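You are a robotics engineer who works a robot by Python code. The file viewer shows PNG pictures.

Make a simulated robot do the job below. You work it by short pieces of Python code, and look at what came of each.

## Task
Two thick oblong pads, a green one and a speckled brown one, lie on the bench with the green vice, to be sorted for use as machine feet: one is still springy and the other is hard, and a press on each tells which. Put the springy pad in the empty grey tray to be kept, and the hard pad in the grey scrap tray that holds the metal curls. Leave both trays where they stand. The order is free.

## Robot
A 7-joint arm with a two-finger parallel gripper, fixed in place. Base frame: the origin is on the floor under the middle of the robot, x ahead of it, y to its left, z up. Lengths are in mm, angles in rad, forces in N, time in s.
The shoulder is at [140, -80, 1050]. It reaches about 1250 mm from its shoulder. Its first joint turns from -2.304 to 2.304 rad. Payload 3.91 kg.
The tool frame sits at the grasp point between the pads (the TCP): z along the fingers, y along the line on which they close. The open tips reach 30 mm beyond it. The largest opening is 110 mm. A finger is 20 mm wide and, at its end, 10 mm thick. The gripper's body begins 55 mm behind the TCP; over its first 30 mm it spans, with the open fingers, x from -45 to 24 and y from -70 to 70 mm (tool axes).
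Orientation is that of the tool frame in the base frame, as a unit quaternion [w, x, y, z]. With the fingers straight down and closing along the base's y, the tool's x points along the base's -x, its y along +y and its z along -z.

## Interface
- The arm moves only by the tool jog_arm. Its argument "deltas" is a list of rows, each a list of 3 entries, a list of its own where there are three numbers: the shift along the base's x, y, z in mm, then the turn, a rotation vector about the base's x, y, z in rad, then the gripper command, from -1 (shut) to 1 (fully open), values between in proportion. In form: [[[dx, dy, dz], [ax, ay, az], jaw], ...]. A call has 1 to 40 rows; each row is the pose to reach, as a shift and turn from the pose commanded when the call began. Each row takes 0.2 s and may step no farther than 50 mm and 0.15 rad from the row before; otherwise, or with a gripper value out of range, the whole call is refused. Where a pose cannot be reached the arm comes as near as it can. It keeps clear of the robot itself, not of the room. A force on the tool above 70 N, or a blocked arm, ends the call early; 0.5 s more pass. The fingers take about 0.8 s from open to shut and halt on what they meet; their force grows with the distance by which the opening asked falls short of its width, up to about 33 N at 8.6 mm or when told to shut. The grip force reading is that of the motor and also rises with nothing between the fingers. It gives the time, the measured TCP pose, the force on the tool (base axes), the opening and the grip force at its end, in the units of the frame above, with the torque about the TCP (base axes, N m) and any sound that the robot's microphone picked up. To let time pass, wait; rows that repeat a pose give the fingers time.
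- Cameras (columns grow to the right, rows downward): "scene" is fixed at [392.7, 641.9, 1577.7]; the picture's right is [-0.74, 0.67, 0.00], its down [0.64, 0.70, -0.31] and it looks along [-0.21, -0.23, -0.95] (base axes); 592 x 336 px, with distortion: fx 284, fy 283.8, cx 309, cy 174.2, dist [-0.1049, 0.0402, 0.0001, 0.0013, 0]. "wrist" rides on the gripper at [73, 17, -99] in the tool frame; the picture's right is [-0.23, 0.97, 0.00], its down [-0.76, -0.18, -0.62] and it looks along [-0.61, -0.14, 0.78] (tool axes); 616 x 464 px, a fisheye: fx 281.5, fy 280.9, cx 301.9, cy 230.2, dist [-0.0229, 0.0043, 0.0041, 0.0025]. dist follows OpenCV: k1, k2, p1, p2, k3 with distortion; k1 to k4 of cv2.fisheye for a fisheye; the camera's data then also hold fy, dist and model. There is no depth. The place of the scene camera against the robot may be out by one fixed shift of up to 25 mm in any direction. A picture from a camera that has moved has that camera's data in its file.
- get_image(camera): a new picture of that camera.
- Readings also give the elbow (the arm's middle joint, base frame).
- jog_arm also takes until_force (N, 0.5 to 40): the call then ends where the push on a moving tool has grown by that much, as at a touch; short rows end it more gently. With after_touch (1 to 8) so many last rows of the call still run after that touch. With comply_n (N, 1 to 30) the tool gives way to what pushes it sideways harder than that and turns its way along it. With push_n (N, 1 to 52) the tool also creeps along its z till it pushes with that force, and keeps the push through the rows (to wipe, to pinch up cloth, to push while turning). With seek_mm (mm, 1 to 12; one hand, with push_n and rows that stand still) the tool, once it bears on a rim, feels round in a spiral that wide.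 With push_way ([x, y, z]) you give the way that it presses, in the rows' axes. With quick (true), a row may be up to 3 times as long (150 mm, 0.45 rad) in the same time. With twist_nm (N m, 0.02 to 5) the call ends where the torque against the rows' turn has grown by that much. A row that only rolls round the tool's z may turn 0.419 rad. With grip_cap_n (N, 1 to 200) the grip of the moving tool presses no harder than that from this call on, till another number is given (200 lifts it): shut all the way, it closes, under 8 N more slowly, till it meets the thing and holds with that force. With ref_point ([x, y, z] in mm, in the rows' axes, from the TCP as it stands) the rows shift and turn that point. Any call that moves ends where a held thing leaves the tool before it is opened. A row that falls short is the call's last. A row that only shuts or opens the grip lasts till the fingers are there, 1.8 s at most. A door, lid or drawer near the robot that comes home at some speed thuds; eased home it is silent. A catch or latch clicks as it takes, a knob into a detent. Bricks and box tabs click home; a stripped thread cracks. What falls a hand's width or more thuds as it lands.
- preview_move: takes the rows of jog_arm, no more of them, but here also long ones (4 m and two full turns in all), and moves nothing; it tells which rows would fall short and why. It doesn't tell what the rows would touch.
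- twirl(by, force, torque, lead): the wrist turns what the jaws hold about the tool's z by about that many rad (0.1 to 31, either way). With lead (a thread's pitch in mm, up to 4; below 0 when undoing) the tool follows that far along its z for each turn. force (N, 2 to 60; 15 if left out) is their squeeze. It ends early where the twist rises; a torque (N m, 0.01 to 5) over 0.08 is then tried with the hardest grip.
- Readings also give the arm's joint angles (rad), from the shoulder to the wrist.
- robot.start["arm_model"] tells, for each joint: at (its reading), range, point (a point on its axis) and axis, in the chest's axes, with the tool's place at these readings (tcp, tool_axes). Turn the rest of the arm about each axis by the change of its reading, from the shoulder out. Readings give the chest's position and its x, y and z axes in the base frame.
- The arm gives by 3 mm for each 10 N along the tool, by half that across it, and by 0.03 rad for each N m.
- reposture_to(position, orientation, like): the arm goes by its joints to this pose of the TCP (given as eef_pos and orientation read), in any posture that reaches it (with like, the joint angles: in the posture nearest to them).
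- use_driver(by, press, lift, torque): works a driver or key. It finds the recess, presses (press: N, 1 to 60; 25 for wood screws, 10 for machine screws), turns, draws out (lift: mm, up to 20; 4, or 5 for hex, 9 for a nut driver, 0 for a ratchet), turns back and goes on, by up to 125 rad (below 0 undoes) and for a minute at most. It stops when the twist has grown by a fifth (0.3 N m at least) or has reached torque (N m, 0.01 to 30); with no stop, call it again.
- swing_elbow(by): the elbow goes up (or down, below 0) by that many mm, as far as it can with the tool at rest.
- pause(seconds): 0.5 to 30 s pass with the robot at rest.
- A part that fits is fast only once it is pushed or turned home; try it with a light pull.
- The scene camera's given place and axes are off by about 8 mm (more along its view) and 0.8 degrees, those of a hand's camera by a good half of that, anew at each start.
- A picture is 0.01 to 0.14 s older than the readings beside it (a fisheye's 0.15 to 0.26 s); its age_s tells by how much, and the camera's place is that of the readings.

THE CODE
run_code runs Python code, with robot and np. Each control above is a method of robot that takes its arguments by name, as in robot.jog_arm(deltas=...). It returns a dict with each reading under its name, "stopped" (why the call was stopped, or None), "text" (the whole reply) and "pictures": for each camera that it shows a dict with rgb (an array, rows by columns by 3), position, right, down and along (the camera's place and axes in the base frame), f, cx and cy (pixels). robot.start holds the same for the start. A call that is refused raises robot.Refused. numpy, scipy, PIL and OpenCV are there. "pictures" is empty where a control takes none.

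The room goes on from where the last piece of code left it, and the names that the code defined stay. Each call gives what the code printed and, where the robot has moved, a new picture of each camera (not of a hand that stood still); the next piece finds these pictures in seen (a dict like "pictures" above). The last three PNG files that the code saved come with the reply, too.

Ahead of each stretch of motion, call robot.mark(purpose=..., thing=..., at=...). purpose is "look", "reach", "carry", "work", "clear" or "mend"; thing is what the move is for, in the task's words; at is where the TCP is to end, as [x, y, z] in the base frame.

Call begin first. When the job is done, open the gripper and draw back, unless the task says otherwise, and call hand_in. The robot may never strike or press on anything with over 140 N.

Request:
begin()

```text
The code runs in /workdir/runs/start0.
clock: 0.0
eef_pos: [-77.7, 653.9, 1087.8]
orientation: [0.0, 0.001, 1.0, 0.0]
wrist_force: [0.1, 0.2, 0.2]
ft_torque: [-0.03, 0.0, 0.01]
opening: 110.1
grip_force: 0.1
joint angles: [-1.749, 0.525, 0.155, 1.559, -0.089, 1.065, 1.927]
elbow: [76.7, 223.1, 1492.2]
chest position: [140.1, -0.5, 1049.2]
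chest axes: [[1.0, 0.0, 0.0], [0.0, 1.0, 0.0], [0.0, 0.0, 1.0]]
at 0 s; pictures: scene, wrist
```

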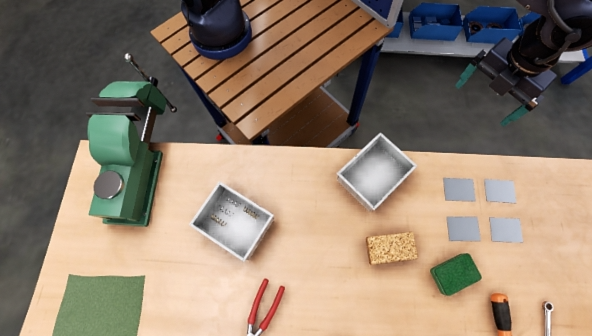

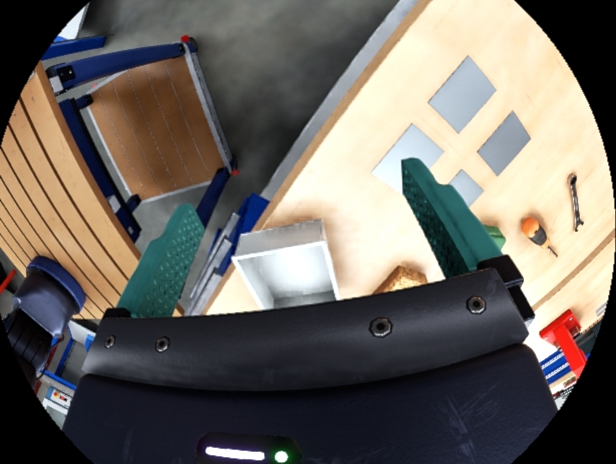

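```python
import cv2, json
from PIL import Image
s=robot.start
for k,v in s.items():
    if k!='pictures': print(k, v)
for c,p in s['pictures'].items():
    print(c,{k:(v if k!='rgb' else v.shape) for k,v in p.items()})
im=s['pictures']['scene']['rgb']
Image.fromarray(im).resize((592*3,336*3),Image.LANCZOS).save('scene0.png')
Image.fromarray(im[120:320,320:540]).resize((220*6,200*6),Image.BICUBIC).save('scene0c.png')
Image.fromarray(s['pictures']['wrist']['rgb']).resize((616*2,464*2),Image.LANCZOS).save('wrist0.png')
```

```text
stopped None
text clock: 0.0
eef_pos: [-77.7, 653.9, 1087.8]
orientation: [0.0, 0.001, 1.0, 0.0]
wrist_force: [0.1, 0.2, 0.2]
ft_torque: [-0.03, 0.0, 0.01]
opening: 110.1
grip_force: 0.1
joint angles: [-1.749, 0.525, 0.155, 1.559, -0.089, 1.065, 1.927]
elbow: [76.7, 223.1, 1492.2]
chest position: [140.1, -0.5, 1049.2]
chest axes: [[1.0, 0.0, 0.0], [0.0, 1.0, 0.0], [0.0, 0.0, 1.0]]
clock 0.0
eef_pos [-77.7, 653.9, 1087.8]
orientation [0.0, 0.001, 1.0, 0.0]
wrist_force [0.1, 0.2, 0.2]
ft_torque [-0.03, 0.0, 0.01]
opening 110.1
grip_force 0.1
joint angles [-1.749, 0.525, 0.155, 1.559, -0.089, 1.065, 1.927]
elbow [76.7, 223.1, 1492.2]
chest position [140.1, -0.5, 1049.2]
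chest axes [[1.0, 0.0, 0.0], [0.0, 1.0, 0.0], [0.0, 0.0, 1.0]]
arm_model {'at': [-1.74969, 0.52482, 0.15481, 1.55806, -0.08849, 1.06552, 1.92684], 'range': [[-2.25147, 2.25147], [-1.46608, 2.05949], [-2.56563, 2.56563], [0.03491, 2.56563], [-2.86234, 2.86234], [-2.00713, 2.00713], [-3.00197, 3.00197]], 'point': [[0.0, -80.0, -169.8], [0.0, -80.0, 0.2], [-14.5, 0.0, 140.6], [-61.8, 222.9, 446.1], [-114.3, 375.4, 407.7], [-217.8, 653.8, 243.4], [-217.8, 653.9, 173.4]], 'axis': [[0.0, 0.0, -1.0], [-0.984, -0.1779, 0.0], [-0.0892, 0.4931, 0.8654], [-0.9485, -0.3071, 0.0772], [-0.305, 0.8202, -0.484], [-0.9373, -0.3485, 0.0], [0.0, 0.0001, -1.0]], 'slides': [False, False, False, False, False, False, False], 'tcp': [-217.8, 653.9, 38.4], 'tool_axes': [[-1.0, 0.0, 0.0], [0.0, 1.0, 0.0001], [0.0, 0.0001, -1.0]]}
scene {'position': array([ 392.7,  641.9, 1577.7]), 'right': array([-0.7393,  0.6734,  0.    ]), 'down': array([ 0.6407,  0.7034, -0.3079]), 'along': array([-0.2073, -0.2276, -0.9514]), 'f': 284.0, 'cx': 309.0, 'cy': 174.2, 'fy': 283.8, 'dist': array([-1.049e-01,  4.020e-02,  1.000e-04,  1.300e-03,  0.000e+00]), 'model': 'radial', 'age_s': 0.047, 'rgb': (336, 592, 3)}
wrist {'position': array([-150.4,  672.1, 1186.4]), 'right': array([2.272e-01, 9.738e-01, 1.000e-04]), 'down': array([ 0.762 , -0.1779,  0.6227]), 'along': array([ 0.6064, -0.1413, -0.7825]), 'f': 281.5, 'cx': 301.9, 'cy': 230.2, 'fy': 280.9, 'dist': array([-0.0229,  0.0043,  0.0041,  0.0025]), 'model': 'fisheye', 'age_s': 0.222, 'rgb': (464, 616, 3)}
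at 0 s; pictures: scene0.png, scene0c.png, wrist0.png
```

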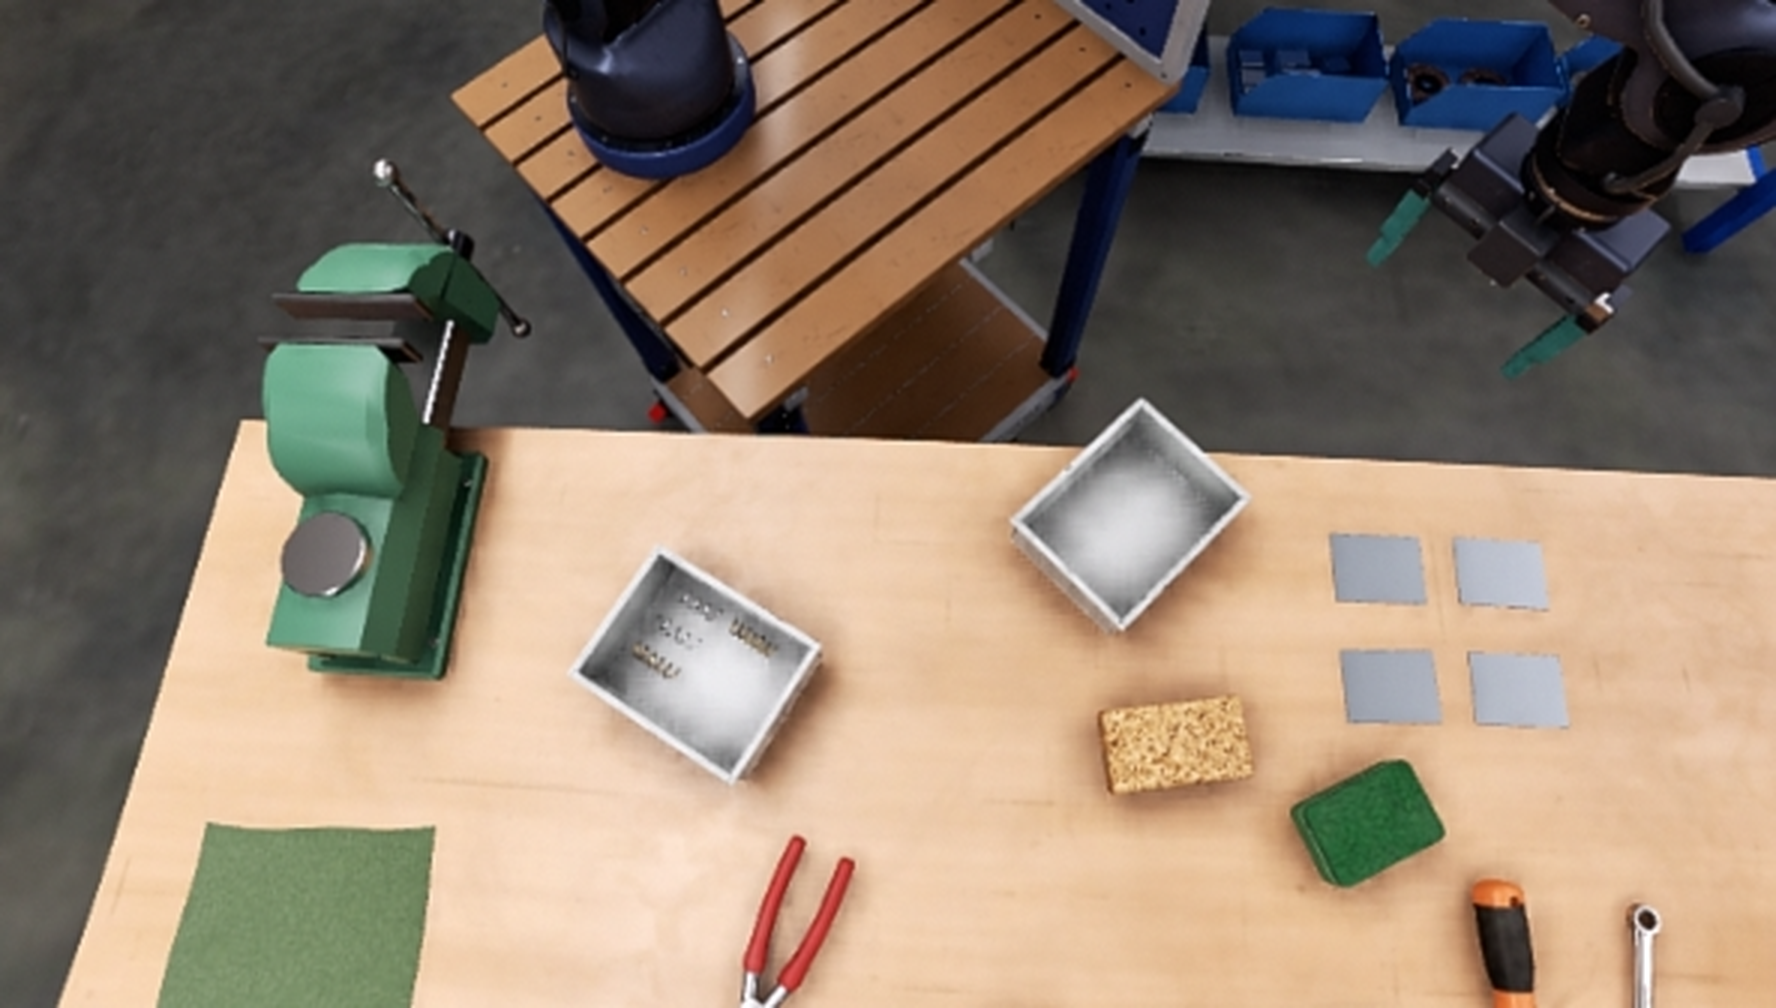

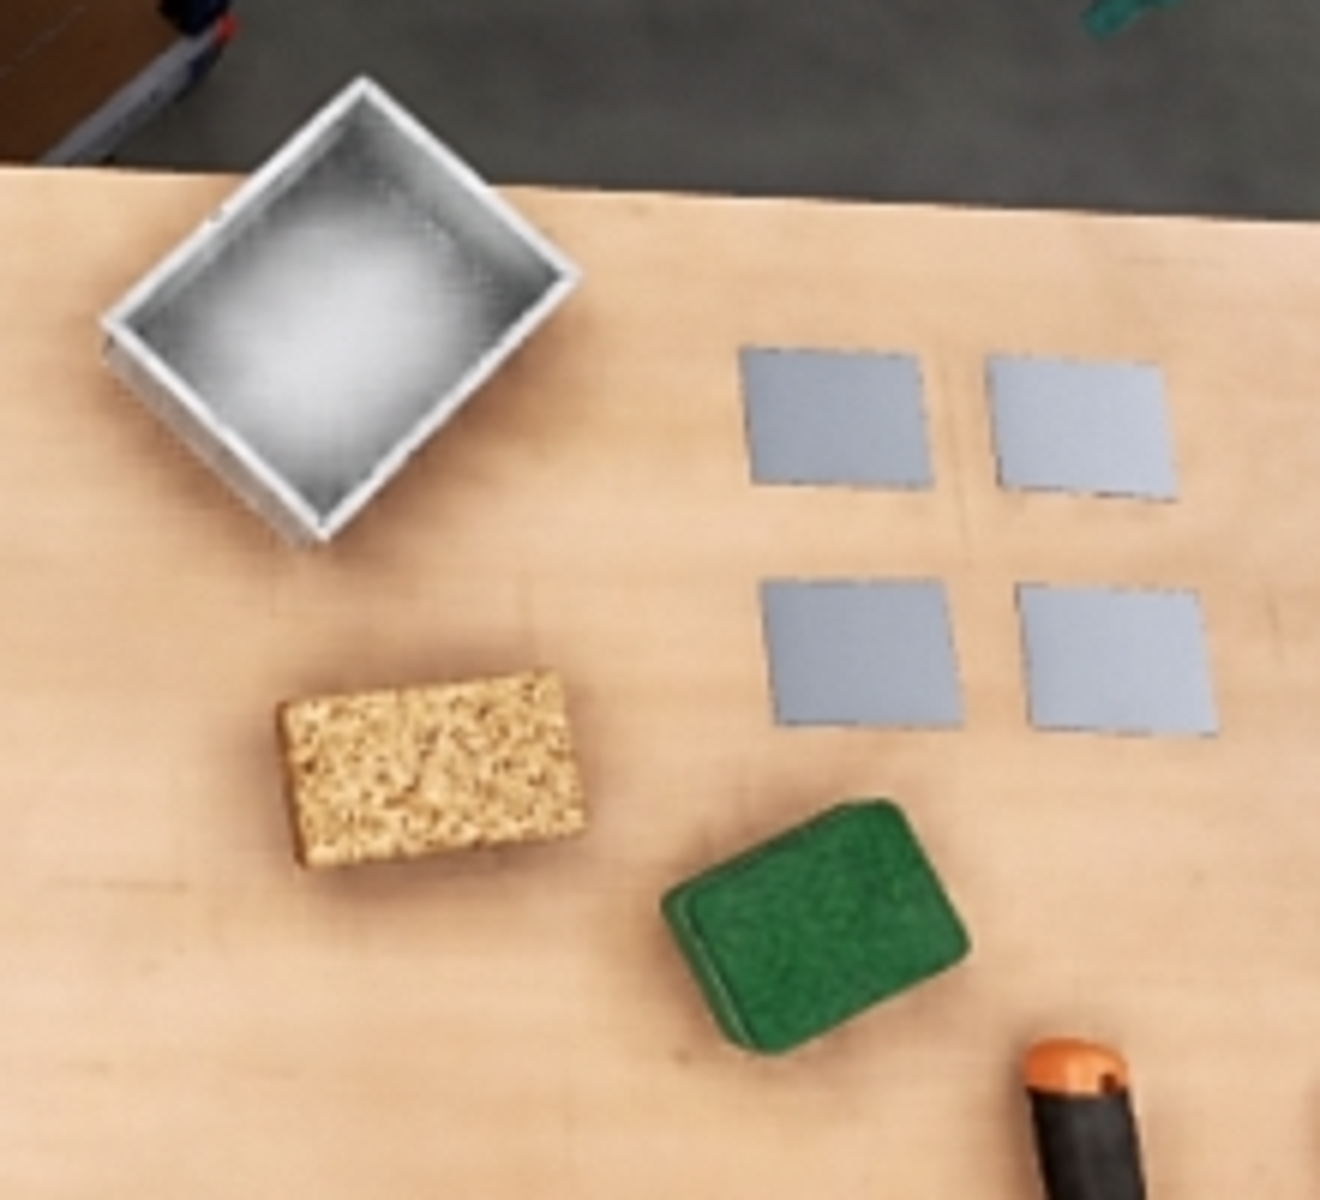

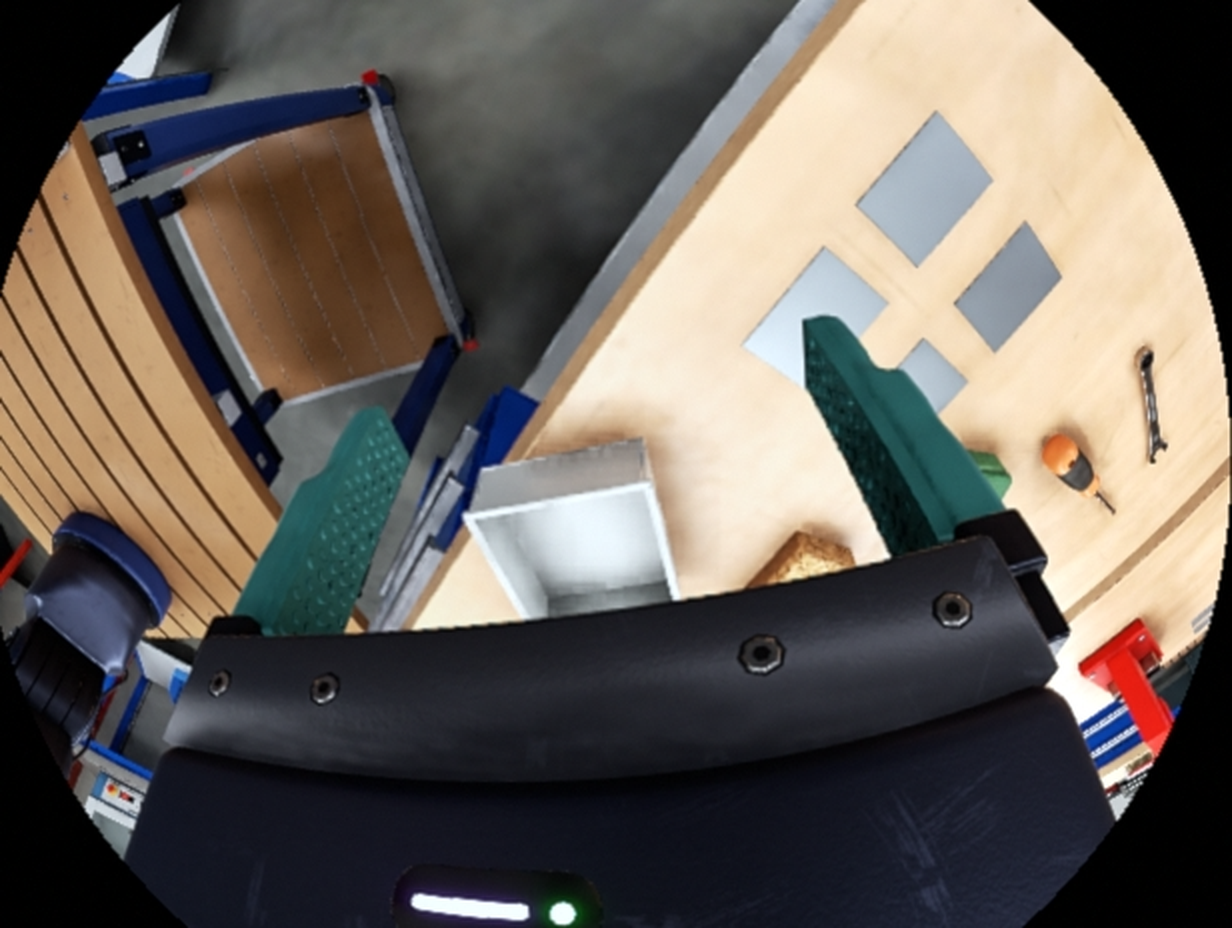

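```python
from scipy.spatial.transform import Rotation as Rot
def Kof(p): return np.array([[p['f'],0,p['cx']],[0,p['fy'],p['cy']],[0,0,1.]])
def Rof(p): return np.array([p['right'],p['down'],p['along']]).T
def ray(p,uv):
    uv=np.array(uv,float).reshape(-1,1,2)
    if p['model']=='fisheye':
        n=cv2.fisheye.undistortPoints(uv,Kof(p),np.array(p['dist'],float)[:4])
    else:
        n=cv2.undistortPointsIter(uv,Kof(p),np.array(p['dist'],float),None,None,(3,100,1e-9))
    d=np.c_[n.reshape(-1,2),np.ones(len(n))]@Rof(p).T
    return d/np.linalg.norm(d,axis=1,keepdims=True)
def proj(p,X):
    X=np.array(X,float).reshape(-1,3)
    c=(X-p['position'])@Rof(p)
    if p['model']=='fisheye':
        r=np.hypot(c[:,0],c[:,1]); th=np.arctan2(r,c[:,2]); k=p['dist']
        td=th*(1+k[0]*th**2+k[1]*th**4+k[2]*th**6+k[3]*th**8)
        return np.c_[p['f']*td*c[:,0]/r+p['cx'],p['fy']*td*c[:,1]/r+p['cy']]
    return cv2.projectPoints(c,np.zeros(3),np.zeros(3),Kof(p),np.array(p['dist'],float))[0].reshape(-1,2)
def onz(p,uv,z):
    d=ray(p,uv); return p['position']+d*((z-p['position'][2])/d[:,2])[:,None]
def tri(obs):
    A=np.zeros((3,3));b=np.zeros(3);L=[]
    for p,uv in obs:
        d=ray(p,uv)[0];M=np.eye(3)-np.outer(d,d);A+=M;b+=M@p['position'];L.append((M,p['position']))
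    X=np.linalg.solve(A,b)
    return X,[np.round(M@(o-X),1) for M,o in L]
np.set_printoptions(suppress=True,precision=2,linewidth=160)
S0=s['pictures']['scene'];W0=s['pictures']['wrist']
sc=lambda u,v:((u+.5)/6-.5+320,(v+.5)/6-.5+120)
wc=lambda u,v:((u+.5)/2-.5,(v+.5)/2-.5)
pairs={'A_ul':((740,347),(744,345)),'A_ur':((918,354),(824,246)),'A_lr':((934,489),(888,303)),
'B_ul':((986,354),(857,205)),'B_ur':((1163,364),(936,111)),'B_lr':((1179,500),(992,180)),'B_ll':((1001,489),(918,267)),
'C_ur':((945,579),(923,339)),'C_lr':((964,726),(967,381)),
'D_ul':((1016,584),(954,303)),'D_ur':((1198,591),(1026,221)),'D_lr':((1218,735),(1061,276)),'D_ll':((1033,728),(996,352)),
'tray_top':((364,75),(463,514)),'tray_right':((583,273),(654,481)),'brown_ur':((557,670),(806,540))}
for k,(a,b) in pairs.items():
    print(k,*tri([(S0,sc(*a)),(W0,wc(*b))]))
print('fingertips',proj(S0,[[-77.7,653.9-60,1057.8],[-77.7,653.9+60,1057.8]])*3)
```

```text
A_ul [  2.45 716.25 907.28] [array([ 0. , -0.9, -0.1]), array([-0. ,  0.9,  0.1])]
A_ur [-50.78 768.54 910.22] [array([-0.2,  1.2,  0.4]), array([ 0.2, -1.2, -0.4])]
A_lr [-10.32 809.2  907.37] [array([-0.4,  2. ,  0.7]), array([ 0.4, -2. , -0.7])]
B_ul [-72.19 788.78 911.57] [array([-0.2,  1.2,  0.4]), array([ 0.2, -1.2, -0.4])]
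B_ur [-123.03  841.89  914.88] [array([-1.1,  3.4,  1.9]), array([ 1.1, -3.4, -1.9])]
B_lr [-82.62 883.12 909.24] [array([-1.3,  3.4,  2.2]), array([ 1.3, -3.4, -2.2])]
B_ll [-31.27 828.98 908.01] [array([-0.5,  1.9,  0.9]), array([ 0.5, -1.9, -0.9])]
C_ur [ 16.91 835.13 908.03] [array([-0.6,  2.3,  1. ]), array([ 0.6, -2.3, -1. ])]
C_lr [ 56.8  877.83 904.39] [array([-0.8,  2.9,  1.4]), array([ 0.8, -2.9, -1.4])]
D_ul [ -4.45 857.78 906.5 ] [array([-0.7,  2.2,  1.1]), array([ 0.7, -2.2, -1.1])]
D_ur [-56.66 911.3  909.42] [array([-1.3,  3.1,  2.2]), array([ 1.3, -3.1, -2.2])]
D_lr [-16.13 952.46 905.97] [array([-1.6,  3.4,  2.6]), array([ 1.6, -3.4, -2.6])]
D_ll [ 36.58 898.76 905.14] [array([-0.8,  2.2,  1.3]), array([ 0.8, -2.2, -1.3])]
tray_top [ 54.07 532.99 948.97] [array([-1. , -3.8,  1.2]), array([ 1. ,  3.8, -1.2])]
tray_right [ 51.85 650.28 951.14] [array([-0.2, -2.8,  0.1]), array([ 0.2,  2.8, -0.1])]
brown_ur [164.59 750.12 916.65] [array([ 0. , -0.5, -0.1]), array([-0. ,  0.5,  0.1])]
fingertips [[1359.19  283.15]
 [1490.15  394.01]]
at 0 s; pictures: none, as the robot has not moved
```

```python
def crop(p,x0,y0,w,h,k,name,pts=None):
    im=cv2.resize(np.ascontiguousarray(p['rgb'][y0:y0+h,x0:x0+w]),None,fx=k,fy=k,interpolation=cv2.INTER_CUBIC)
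    if pts is not None:
        for u,v in proj(p,pts):
            cv2.drawMarker(im,(int(round((u-x0+.5)*k-.5)),int(round((v-y0+.5)*k-.5))),(255,0,0),cv2.MARKER_CROSS,12,1)
    Image.fromarray(im).save(name)
    return lambda u,v:((u+.5)/k-.5+x0,(v+.5)/k-.5+y0)
tips=[[-77.7+dx,653.9+dy,1057.8] for dx in(-10,10) for dy in(-65,-55,55,65)]
c1=crop(S0,440,30,130,110,10,'a.png',tips)
c2=crop(W0,130,130,400,210,4,'b.png',tips)
c3=crop(S0,180,170,110,100,10,'c.png')
```

```text
at 0 s; pictures: a.png, b.png, c.png
```

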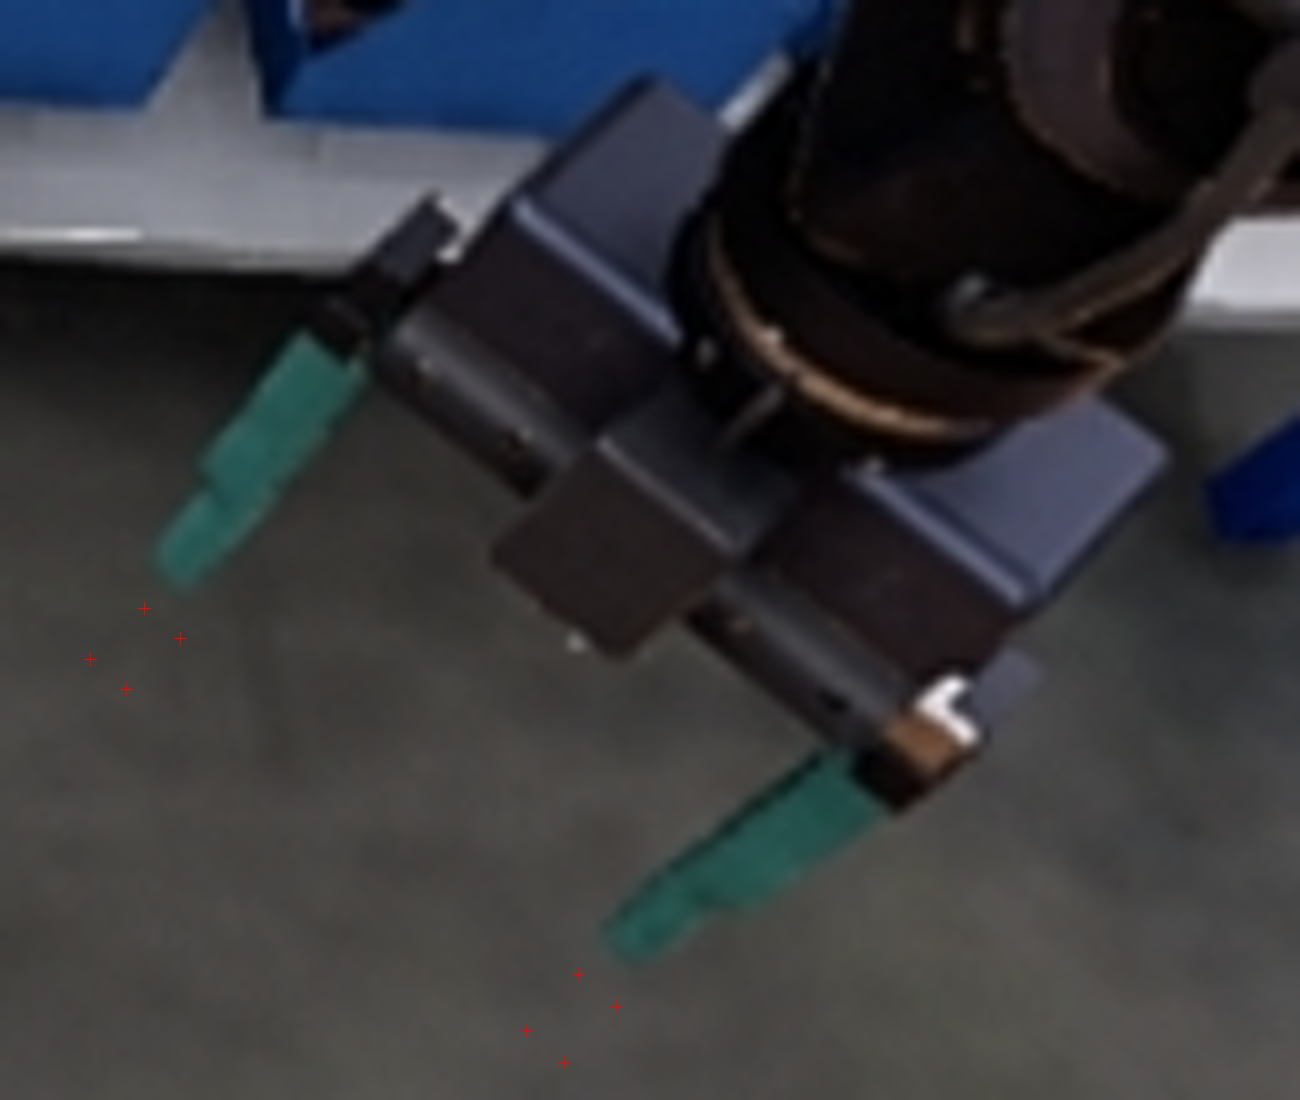

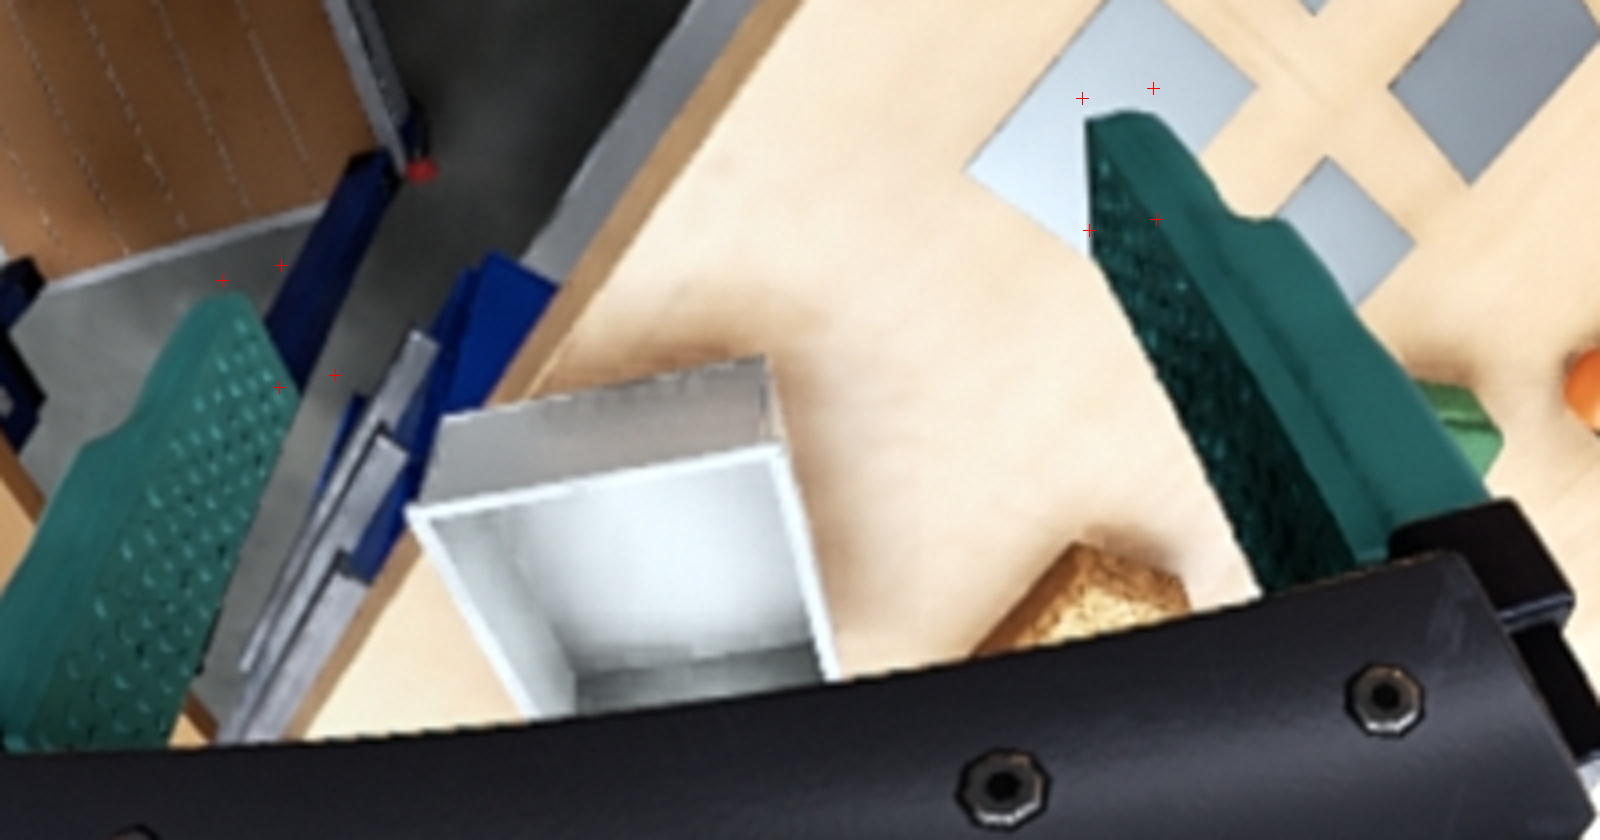

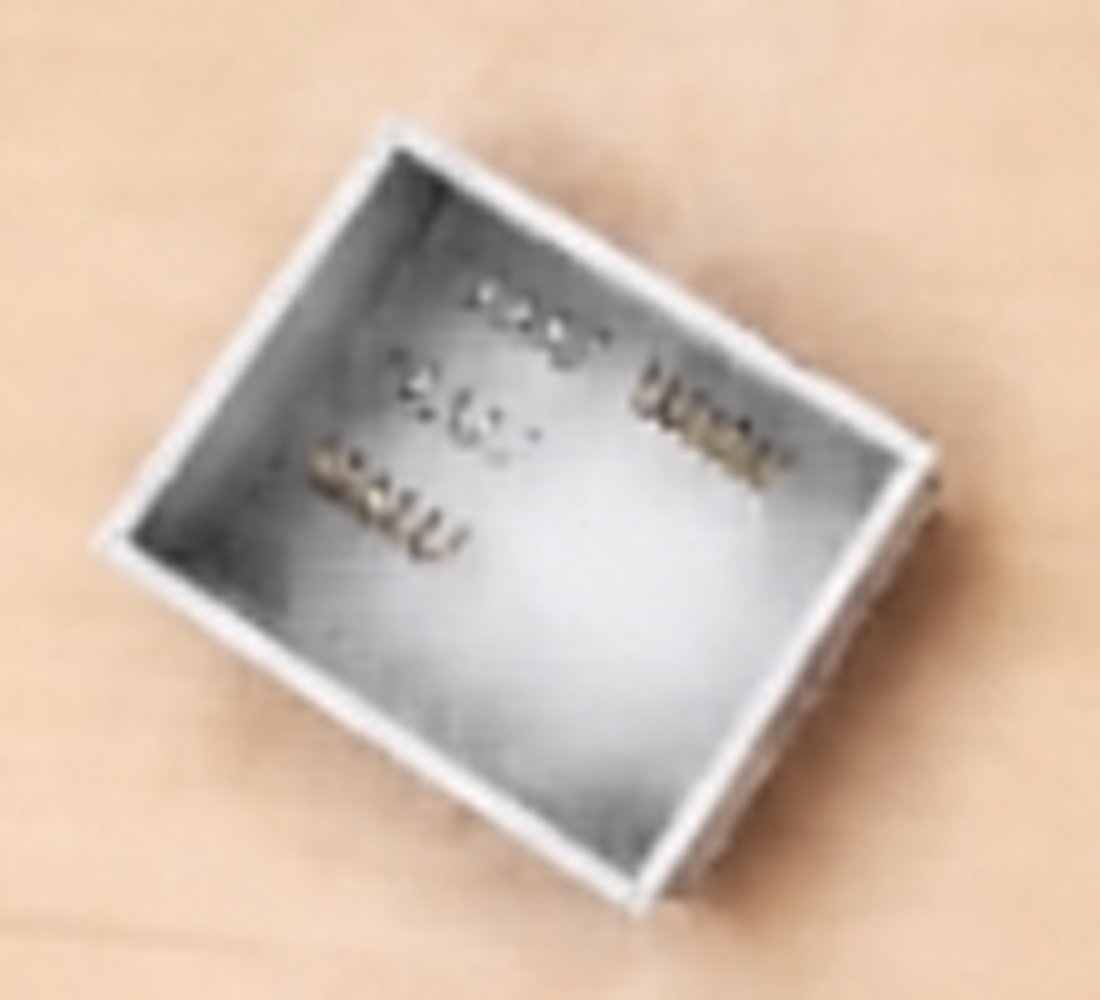

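```python
from scipy.optimize import least_squares
def adj(p,x):
    # x: shift (camera axes) and turn (camera axes)
    q=dict(p);R=Rof(p);u,_,vt=np.linalg.svd(R);R=u@vt
    q['position']=np.array(p['position'])+R@x[:3]
    R2=R@Rot.from_rotvec(x[3:6]).as_matrix()
    q['right'],q['down'],q['along']=R2.T
    return q
T0=np.array(s['eef_pos'])
known=[(S0,c1(150,562),T0+[10,-65,-30]),(S0,c1(185,593),T0+[10,-55,-30]),(S0,c1(600,938),T0+[10,55,-30]),(S0,c1(637,968),T0+[10,65,-30]),
(W0,c2(1087,120),T0+[-10,55,-30]),(W0,c2(1091,255),T0+[10,55,-30]),(W0,c2(245,293),T0+[-10,-55,-30]),(W0,c2(299,395),T0+[10,-55,-30])]
feat={}
for k,(a,b) in pairs.items():
    if k=='brown_ur': continue
    feat[k]=dict(plane='rim' if k.startswith('tray') else 'bench',obs=[(S0,sc(*a)),(W0,wc(*b))])
feat['tray_top']['obs'][1]=(W0,c2(405,508));feat['tray_right']['obs'][1]=(W0,c2(786,444))
def bundle(verbose=True):
    names=list(feat);planes=sorted({f['plane'] for f in feat.values()})
    X0={n:tri(feat[n]['obs'])[0] for n in names}
    x0=np.r_[np.zeros(12),[np.mean([X0[n][2] for n in names if feat[n]['plane']==pl]) for pl in planes],np.concatenate([X0[n][:2] for n in names])]
    def cam(p,x): return adj(p,x[6:12] if p['model']=='fisheye' else x[:6])
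    def res(x):
        r=[x[:3]/14,x[3:6]/0.008,x[6:9]/3,x[9:12]/0.005]
        cache={}
        def C(p):
            if id(p) not in cache: cache[id(p)]=cam(p,x)
            return cache[id(p)]
        for p,uv,X in known: r.append((proj(C(p),X)[0]-uv)/1.2)
        for pl,z in zfix.items():
            if pl in planes: r.append([(x[12+planes.index(pl)]-z)/0.7])
        for i,n in enumerate(names):
            X=np.r_[x[12+len(planes)+2*i:][:2],x[12+planes.index(feat[n]['plane'])]]
            for p,uv in feat[n]['obs']: r.append((proj(C(p),X)[0]-uv)/feat[n].get('s',0.6))
        return np.concatenate(r)
    o=least_squares(res,x0,loss='soft_l1',x_scale='jac')
    x=o.x;sd=np.sqrt(np.diag(np.linalg.inv(o.jac.T@o.jac)))
    print('scene',x[:3],np.degrees(x[3:6]),'wrist',x[6:9],np.degrees(x[9:12]),'rms',np.sqrt(np.mean(o.fun**2)),'max',np.abs(o.fun).max())
    print({pl:(round(x[12+i],1),round(sd[12+i],1)) for i,pl in enumerate(planes)})
    P={n:np.r_[x[12+len(planes)+2*i:][:2],x[12+planes.index(feat[n]['plane'])]] for i,n in enumerate(names)}
    return x[:6],x[6:12],P
zfix={}
xs,xw,P=bundle()
for n in P: print(n,P[n])
SA=adj(S0,xs);zb=P['A_ul'][2];zr=P['tray_top'][2]
def rect(name,Q):
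    Q=np.array(Q);c=Q.mean(0);a=(Q[1]-Q[0]+Q[2]-Q[3])/2;b=(Q[3]-Q[0]+Q[2]-Q[1])/2
    print(name,'centre',c,'a',round(np.linalg.norm(a),1),round(np.degrees(np.arctan2(a[1],a[0])),1),'b',round(np.linalg.norm(b),1),round(np.degrees(np.arctan2(b[1],b[0])),1))
    return c
rect('brown',onz(SA,[sc(287,703),sc(557,670),sc(588,830),sc(308,868)],zb+30))
rect('green',onz(SA,[sc(680,885),sc(888,790),sc(978,953),sc(762,1060)],zb+30))
rect('empty',onz(SA,[sc(100,322),sc(364,75),sc(583,273),sc(323,543)],zr))
rect('scrap',onz(SA,[c3(396,117),c3(943,450),c3(643,918),c3(92,545)],zr))
```

```text
scene [-2.82 13.5  12.26] [-0.32 -0.33  0.16] wrist [ 2.25 -4.24  6.91] [ 0.03  0.07 -0.16] rms 0.5226358105716007 max 2.3018391904323443
{'bench': (np.float64(882.4), np.float64(3.4)), 'rim': (np.float64(930.1), np.float64(2.8))}
A_ul [ 12.81 721.89 882.45]
A_ur [-42.65 776.11 882.45]
A_lr [ -0.92 817.33 882.45]
B_ul [-65.19 798.   882.45]
B_ur [-119.06  854.1   882.45]
B_lr [-76.56 894.25 882.45]
B_ll [-22.78 838.25 882.45]
C_ur [ 27.67 844.49 882.45]
C_lr [ 67.5  886.64 882.45]
D_ul [  4.74 867.27 882.45]
D_ur [-49.35 923.9  882.45]
D_lr [ -7.93 963.86 882.45]
D_ll [ 46.67 908.81 882.45]
tray_top [ 64.92 533.47 930.14]
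tray_right [ 64.63 653.47 930.14]
brown centre [243.56 745.19 912.45] a 105.8 143.9 b 60.1 52.8
green centre [177.04 885.34 912.45] a 92.5 159.1 b 66.0 69.9
empty centre [142.13 595.06 930.14] a 154.8 -178.6 b 119.0 90.7
scrap centre [470.48 456.25 930.14] a 153.5 106.8 b 119.0 16.4
at 0 s; pictures: none, as the robot has not moved
```

```python
from scipy.interpolate import BSpline
cmd=dict(p=np.array(s['eef_pos'],float),yaw=0.0,jaw=1.0)
def jaw_of(mm): return float(np.clip(mm/55-1,-1,1))
def path_rows(ctrl,yaw=None,jaw=None,step=42,yaw_win=(0,1),jaw_win=(0,0.01)):
    C=np.array([cmd['p']]+[list(c) for c in ctrl],float);n=len(C);k=min(2,n-1)
    kn=np.r_[np.zeros(k),np.linspace(0,1,n-k+1),np.ones(k)]
    Q=BSpline(kn,C,k)(np.linspace(0,1,600));L=np.r_[0,np.cumsum(np.linalg.norm(np.diff(Q,axis=0),axis=1))]
    dy=0 if yaw is None else yaw-cmd['yaw'];j1=cmd['jaw'] if jaw is None else jaw
    sm=lambda t:(lambda u:u*u*(3-2*u))(np.clip(t,0,1))
    for N in range(3,41):
        t=np.arange(N+1)/N;a=sm(t)*L[-1]
        y=dy*sm((t-yaw_win[0])/(yaw_win[1]-yaw_win[0]))
        if np.diff(a).max()<=step and np.abs(np.diff(y)).max()<=0.14: break
    Pp=np.array([np.interp(a,L,Q[:,i]) for i in range(3)]).T
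    J=cmd['jaw']+(j1-cmd['jaw'])*np.clip((t-jaw_win[0])/(jaw_win[1]-jaw_win[0]),0,1)
    return [[[float(v) for v in Pp[i]-cmd['p']],[0.,0.,float(y[i])],float(J[i])] for i in range(1,N+1)]
def run(rows,**kw):
    r=robot.jog_arm(deltas=rows,**kw)
    if r['stopped']: cmd['p']=np.array(r['eef_pos'],float)
    else: cmd['p']=cmd['p']+rows[-1][0]
    cmd['yaw']+=rows[-1][1][2];cmd['jaw']=rows[-1][2]
    print(r['text']);return r
goal=[243,745,1010]
rows=path_rows([[200,733,1075],goal],yaw=np.radians(-37),jaw=-1,jaw_win=(0,0.6))
print(len(rows),robot.preview_move(deltas=rows)['text'])
robot.mark(purpose='reach',thing='speckled brown pad',at=goal)
r1=run(rows)
```

```text
13 every row is in reach
clock: 3.1
eef_pos: [242.6, 746.1, 1010.6]
orientation: [-0.002, 0.316, 0.949, 0.0]
wrist_force: [-0.3, -0.6, -0.1]
ft_torque: [-0.01, 0.02, -0.04]
opening: 0.1
grip_force: 26.1
joint angles: [-1.464, 0.7, -0.03, 1.415, 0.026, 1.028, 2.072]
elbow: [183.2, 300.2, 1434.4]
joints allow a turn about the tool's z of: [1.571, -5.76]
chest position: [140.1, -0.5, 1049.2]
chest axes: [[1.0, 0.0, 0.0], [0.0, 1.0, 0.0], [0.0, 0.0, 1.0]]
at 3 s; pictures: scene, wrist
```

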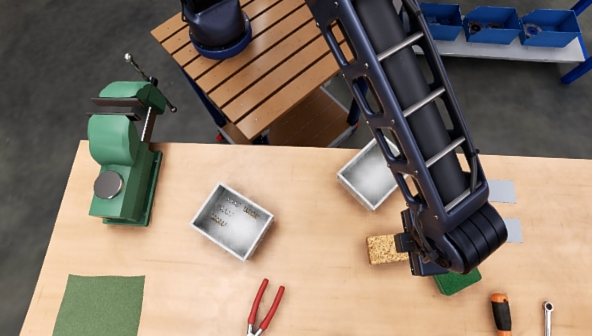

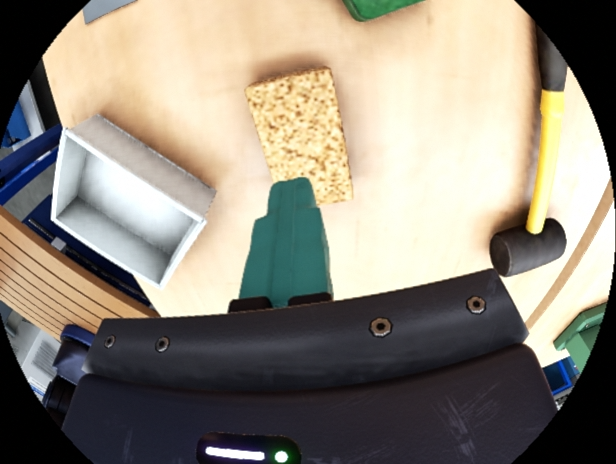

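```python
W1=seen['wrist'];S1=seen['scene']
d1=crop(W1,220,0,220,230,5,'a.png')
d2=crop(W1,35,100,200,200,5,'b.png')
d3=crop(S0,355,220,140,90,10,'c.png')
```

```text
at 3 s; pictures: a.png, b.png, c.png
```

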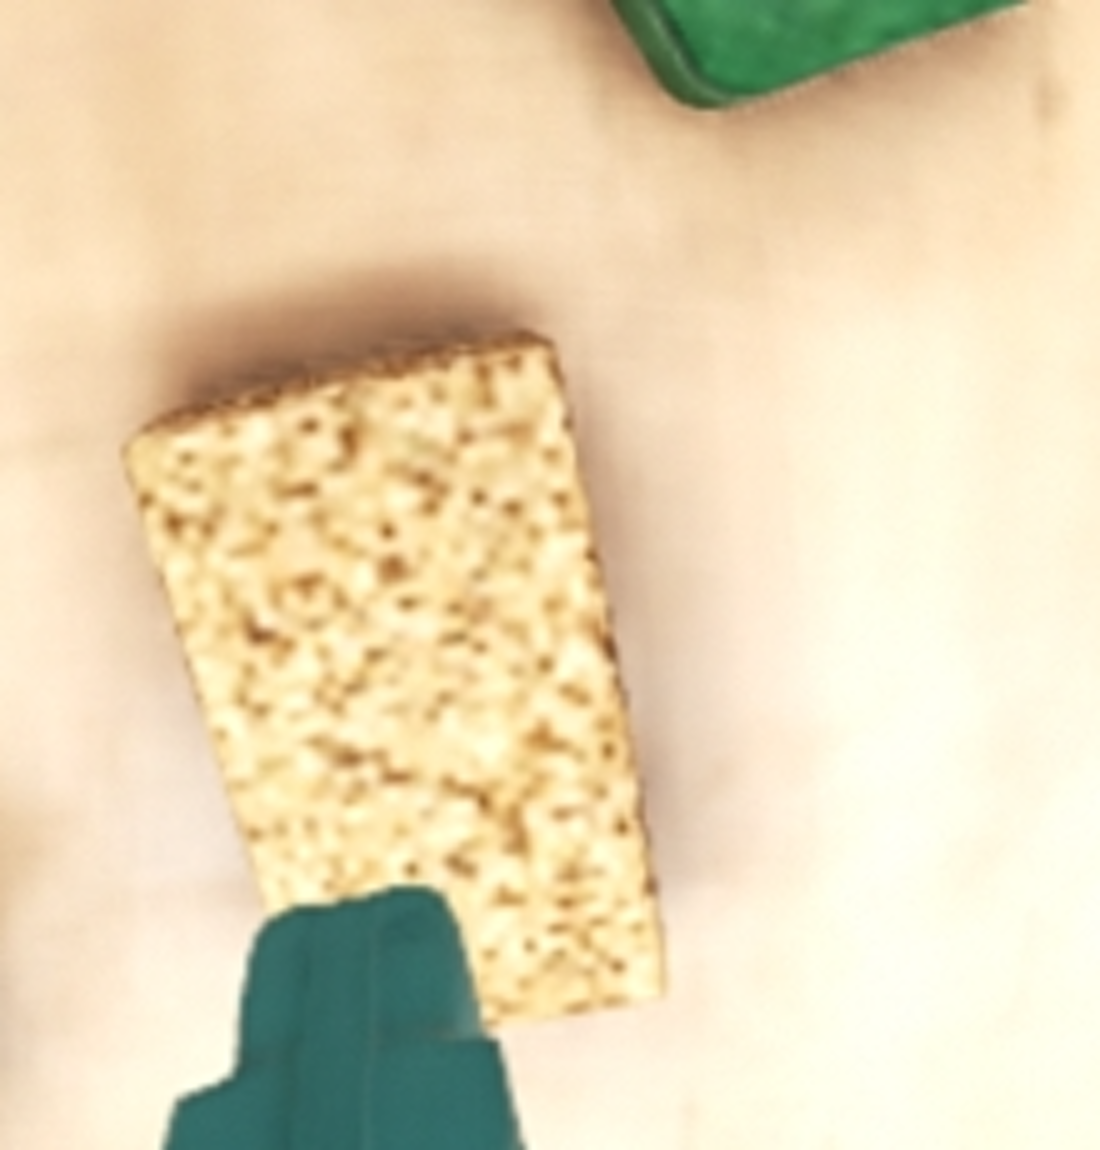

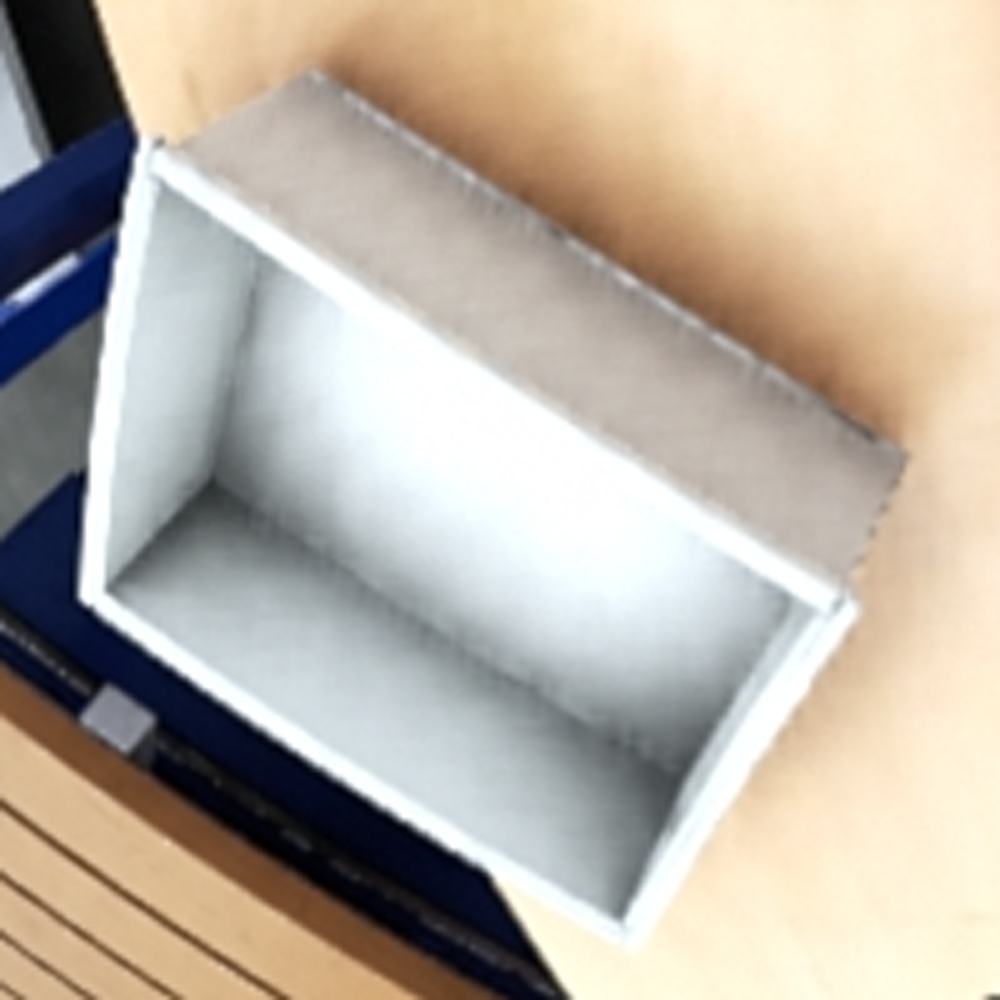

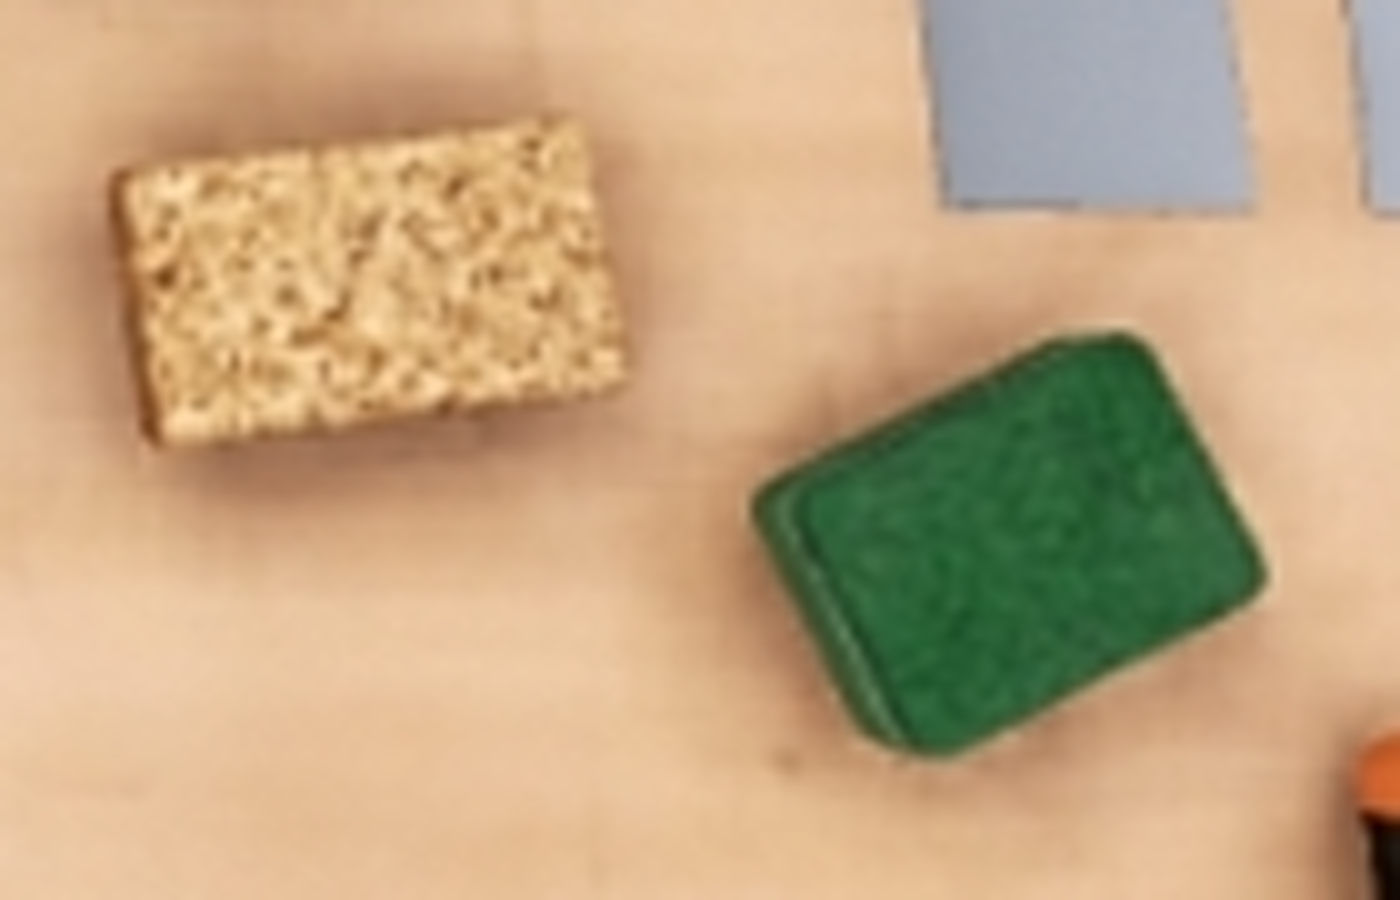

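```python
feat['tray_top']['obs'].append((W1,d2(79,598)))
feat['tray_right']['obs'].append((W1,d2(141,138)))
feat['tray_bot']=dict(plane='rim',obs=[(S0,sc(323,543)),(W1,d2(860,610))])
feat['tray_left']=dict(plane='rim',obs=[(S0,sc(100,322)),(W1,d2(632,947))])
feat['trayfoot']=dict(plane='bench',obs=[(W0,c2(767,355)),(W1,d2(316,68))],s=1)
feat['br_ur']=dict(plane='brown',obs=[(S0,d3(580,115)),(W1,d1(122,446))],s=1)
feat['br_lr']=dict(plane='brown',obs=[(S0,d3(632,385)),(W1,d1(555,343))],s=1)
feat['br_ll']=dict(plane='brown',obs=[(S0,d3(162,448)),(W1,d1(668,995))],s=1)
feat['knot']=dict(plane='bench',obs=[(S0,d3(788,762)),(W1,d1(1050,100))],s=1.2)
xs,xw,P=bundle()
for n in P: print(n,P[n])
SA=adj(S0,xs);zb=P['A_ul'][2];zr=P['tray_top'][2];zp=P['br_ur'][2]
rect('brown',onz(SA,[d3(125,172),d3(580,115),d3(632,385),d3(162,448)],zp))
rect('green',onz(SA,[sc(680,885),sc(888,790),sc(978,953),sc(762,1060)],zp))
rect('empty',[P['tray_left'],P['tray_top'],P['tray_right'],P['tray_bot']])
rect('scrap',onz(SA,[c3(396,117),c3(943,450),c3(643,918),c3(92,545)],zr))
```

```text
scene [-5.19 13.45  6.53] [-0.45 -0.48  0.25] wrist [ 2.54 -3.63  6.23] [ 0.17  0.   -0.53] rms 0.5241222327152075 max 2.0768904758837494
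{'bench': (np.float64(877.4), np.float64(1.5)), 'brown': (np.float64(904.1), np.float64(3.1)), 'rim': (np.float64(927.0), np.float64(1.3))}
A_ul [ 14.27 722.43 877.44]
A_ur [-42.28 777.34 877.44]
A_lr [ -0.17 819.25 877.44]
B_ul [-65.27 799.51 877.44]
B_ur [-120.24  856.33  877.44]
B_lr [-77.24 897.06 877.44]
B_ll [-22.45 840.42 877.44]
C_ur [ 28.64 846.84 877.44]
C_lr [ 68.72 889.55 877.44]
D_ul [  5.3  869.87 877.44]
D_ur [-49.78 927.11 877.44]
D_lr [ -7.98 967.61 877.44]
D_ll [ 47.53 911.99 877.44]
tray_top [ 67.64 531.72 927.03]
tray_right [ 66.74 653.24 927.03]
tray_bot [221.46 655.93 927.03]
tray_left [222.08 536.24 927.03]
trayfoot [ 70.08 650.15 877.44]
br_ur [185.27 754.26 904.11]
br_lr [221.5  803.38 904.11]
br_ll [307.56 738.64 904.11]
knot [250.33 892.01 877.44]
brown centre [245.98 746.63 904.11] a 108.8 143.9 b 61.8 52.9
green centre [178.2  889.62 904.11] a 94.2 159.1 b 67.3 69.9
empty centre [144.48 594.28 927.03] a 154.6 -178.7 b 120.6 90.4
scrap centre [476.71 452.94 927.03] a 155.8 106.8 b 120.7 16.3
at 3 s; pictures: none, as the robot has not moved
```

```python
robot.mark(purpose='reach',thing='speckled brown pad',at=[246,746.6,934])
r=run(path_rows([[246,746.6,950]],step=25))
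W2=r['pictures']['wrist']
rb0=run([[[0,0,-2.0*i],[0,0,0],-1] for i in range(1,15)],until_force=2)
```

```text
clock: 4.4
eef_pos: [246.5, 748.0, 950.6]
orientation: [-0.001, 0.316, 0.949, -0.001]
wrist_force: [0.0, -0.5, -0.9]
ft_torque: [-0.03, -0.03, 0.0]
opening: 0.1
grip_force: 25.5
joint angles: [-1.461, 0.757, -0.03, 1.44, 0.028, 0.946, 2.066]
elbow: [186.7, 322.0, 1411.8]
joints allow a turn about the tool's z of: [1.571, -5.76]
chest position: [140.1, -0.5, 1049.2]
chest axes: [[1.0, 0.0, 0.0], [0.0, 1.0, -0.0001], [0.0, 0.0001, 1.0]]
Traceback (most recent call last):
  File "code8", line 4, in <module>
    W2=r['pictures']['wrist']
       ~~~~~~~~~~~~~^^^^^^^^^
KeyError: 'wrist'
at 4 s; pictures: scene, wrist
```

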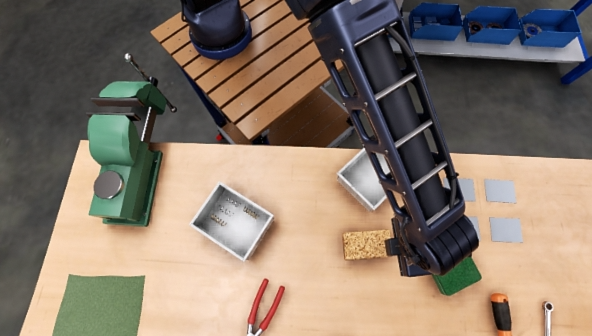

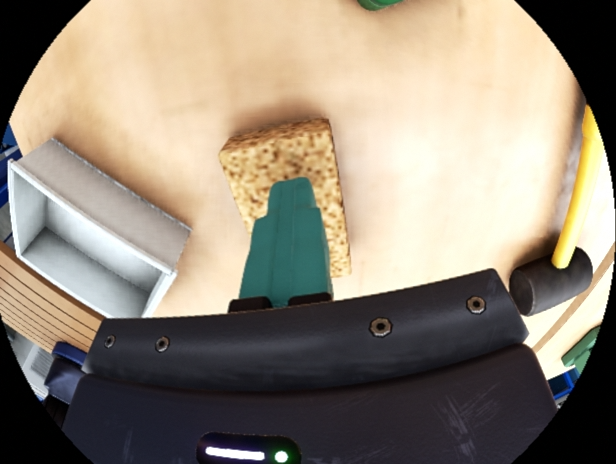

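```python
W2=seen['wrist'];S2=seen['scene']
S2b=robot.get_image(camera='scene')['pictures']['scene']
e1=crop(W2,190,90,200,210,5,'a.png')
e2=crop(S2b,330,210,160,95,9,'b.png')
df=np.abs(S2b['rgb'].astype(int)-S0['rgb'].astype(int)).sum(2)
df2=np.abs(S2b['rgb'].astype(int)-S2['rgb'].astype(int)).sum(2)
Image.fromarray(np.clip(np.vstack([df,df2])*2,0,255).astype(np.uint8)).resize((1184,1344)).save('c.png')
```

```text
at 4 s; pictures: a.png, b.png, c.png
```

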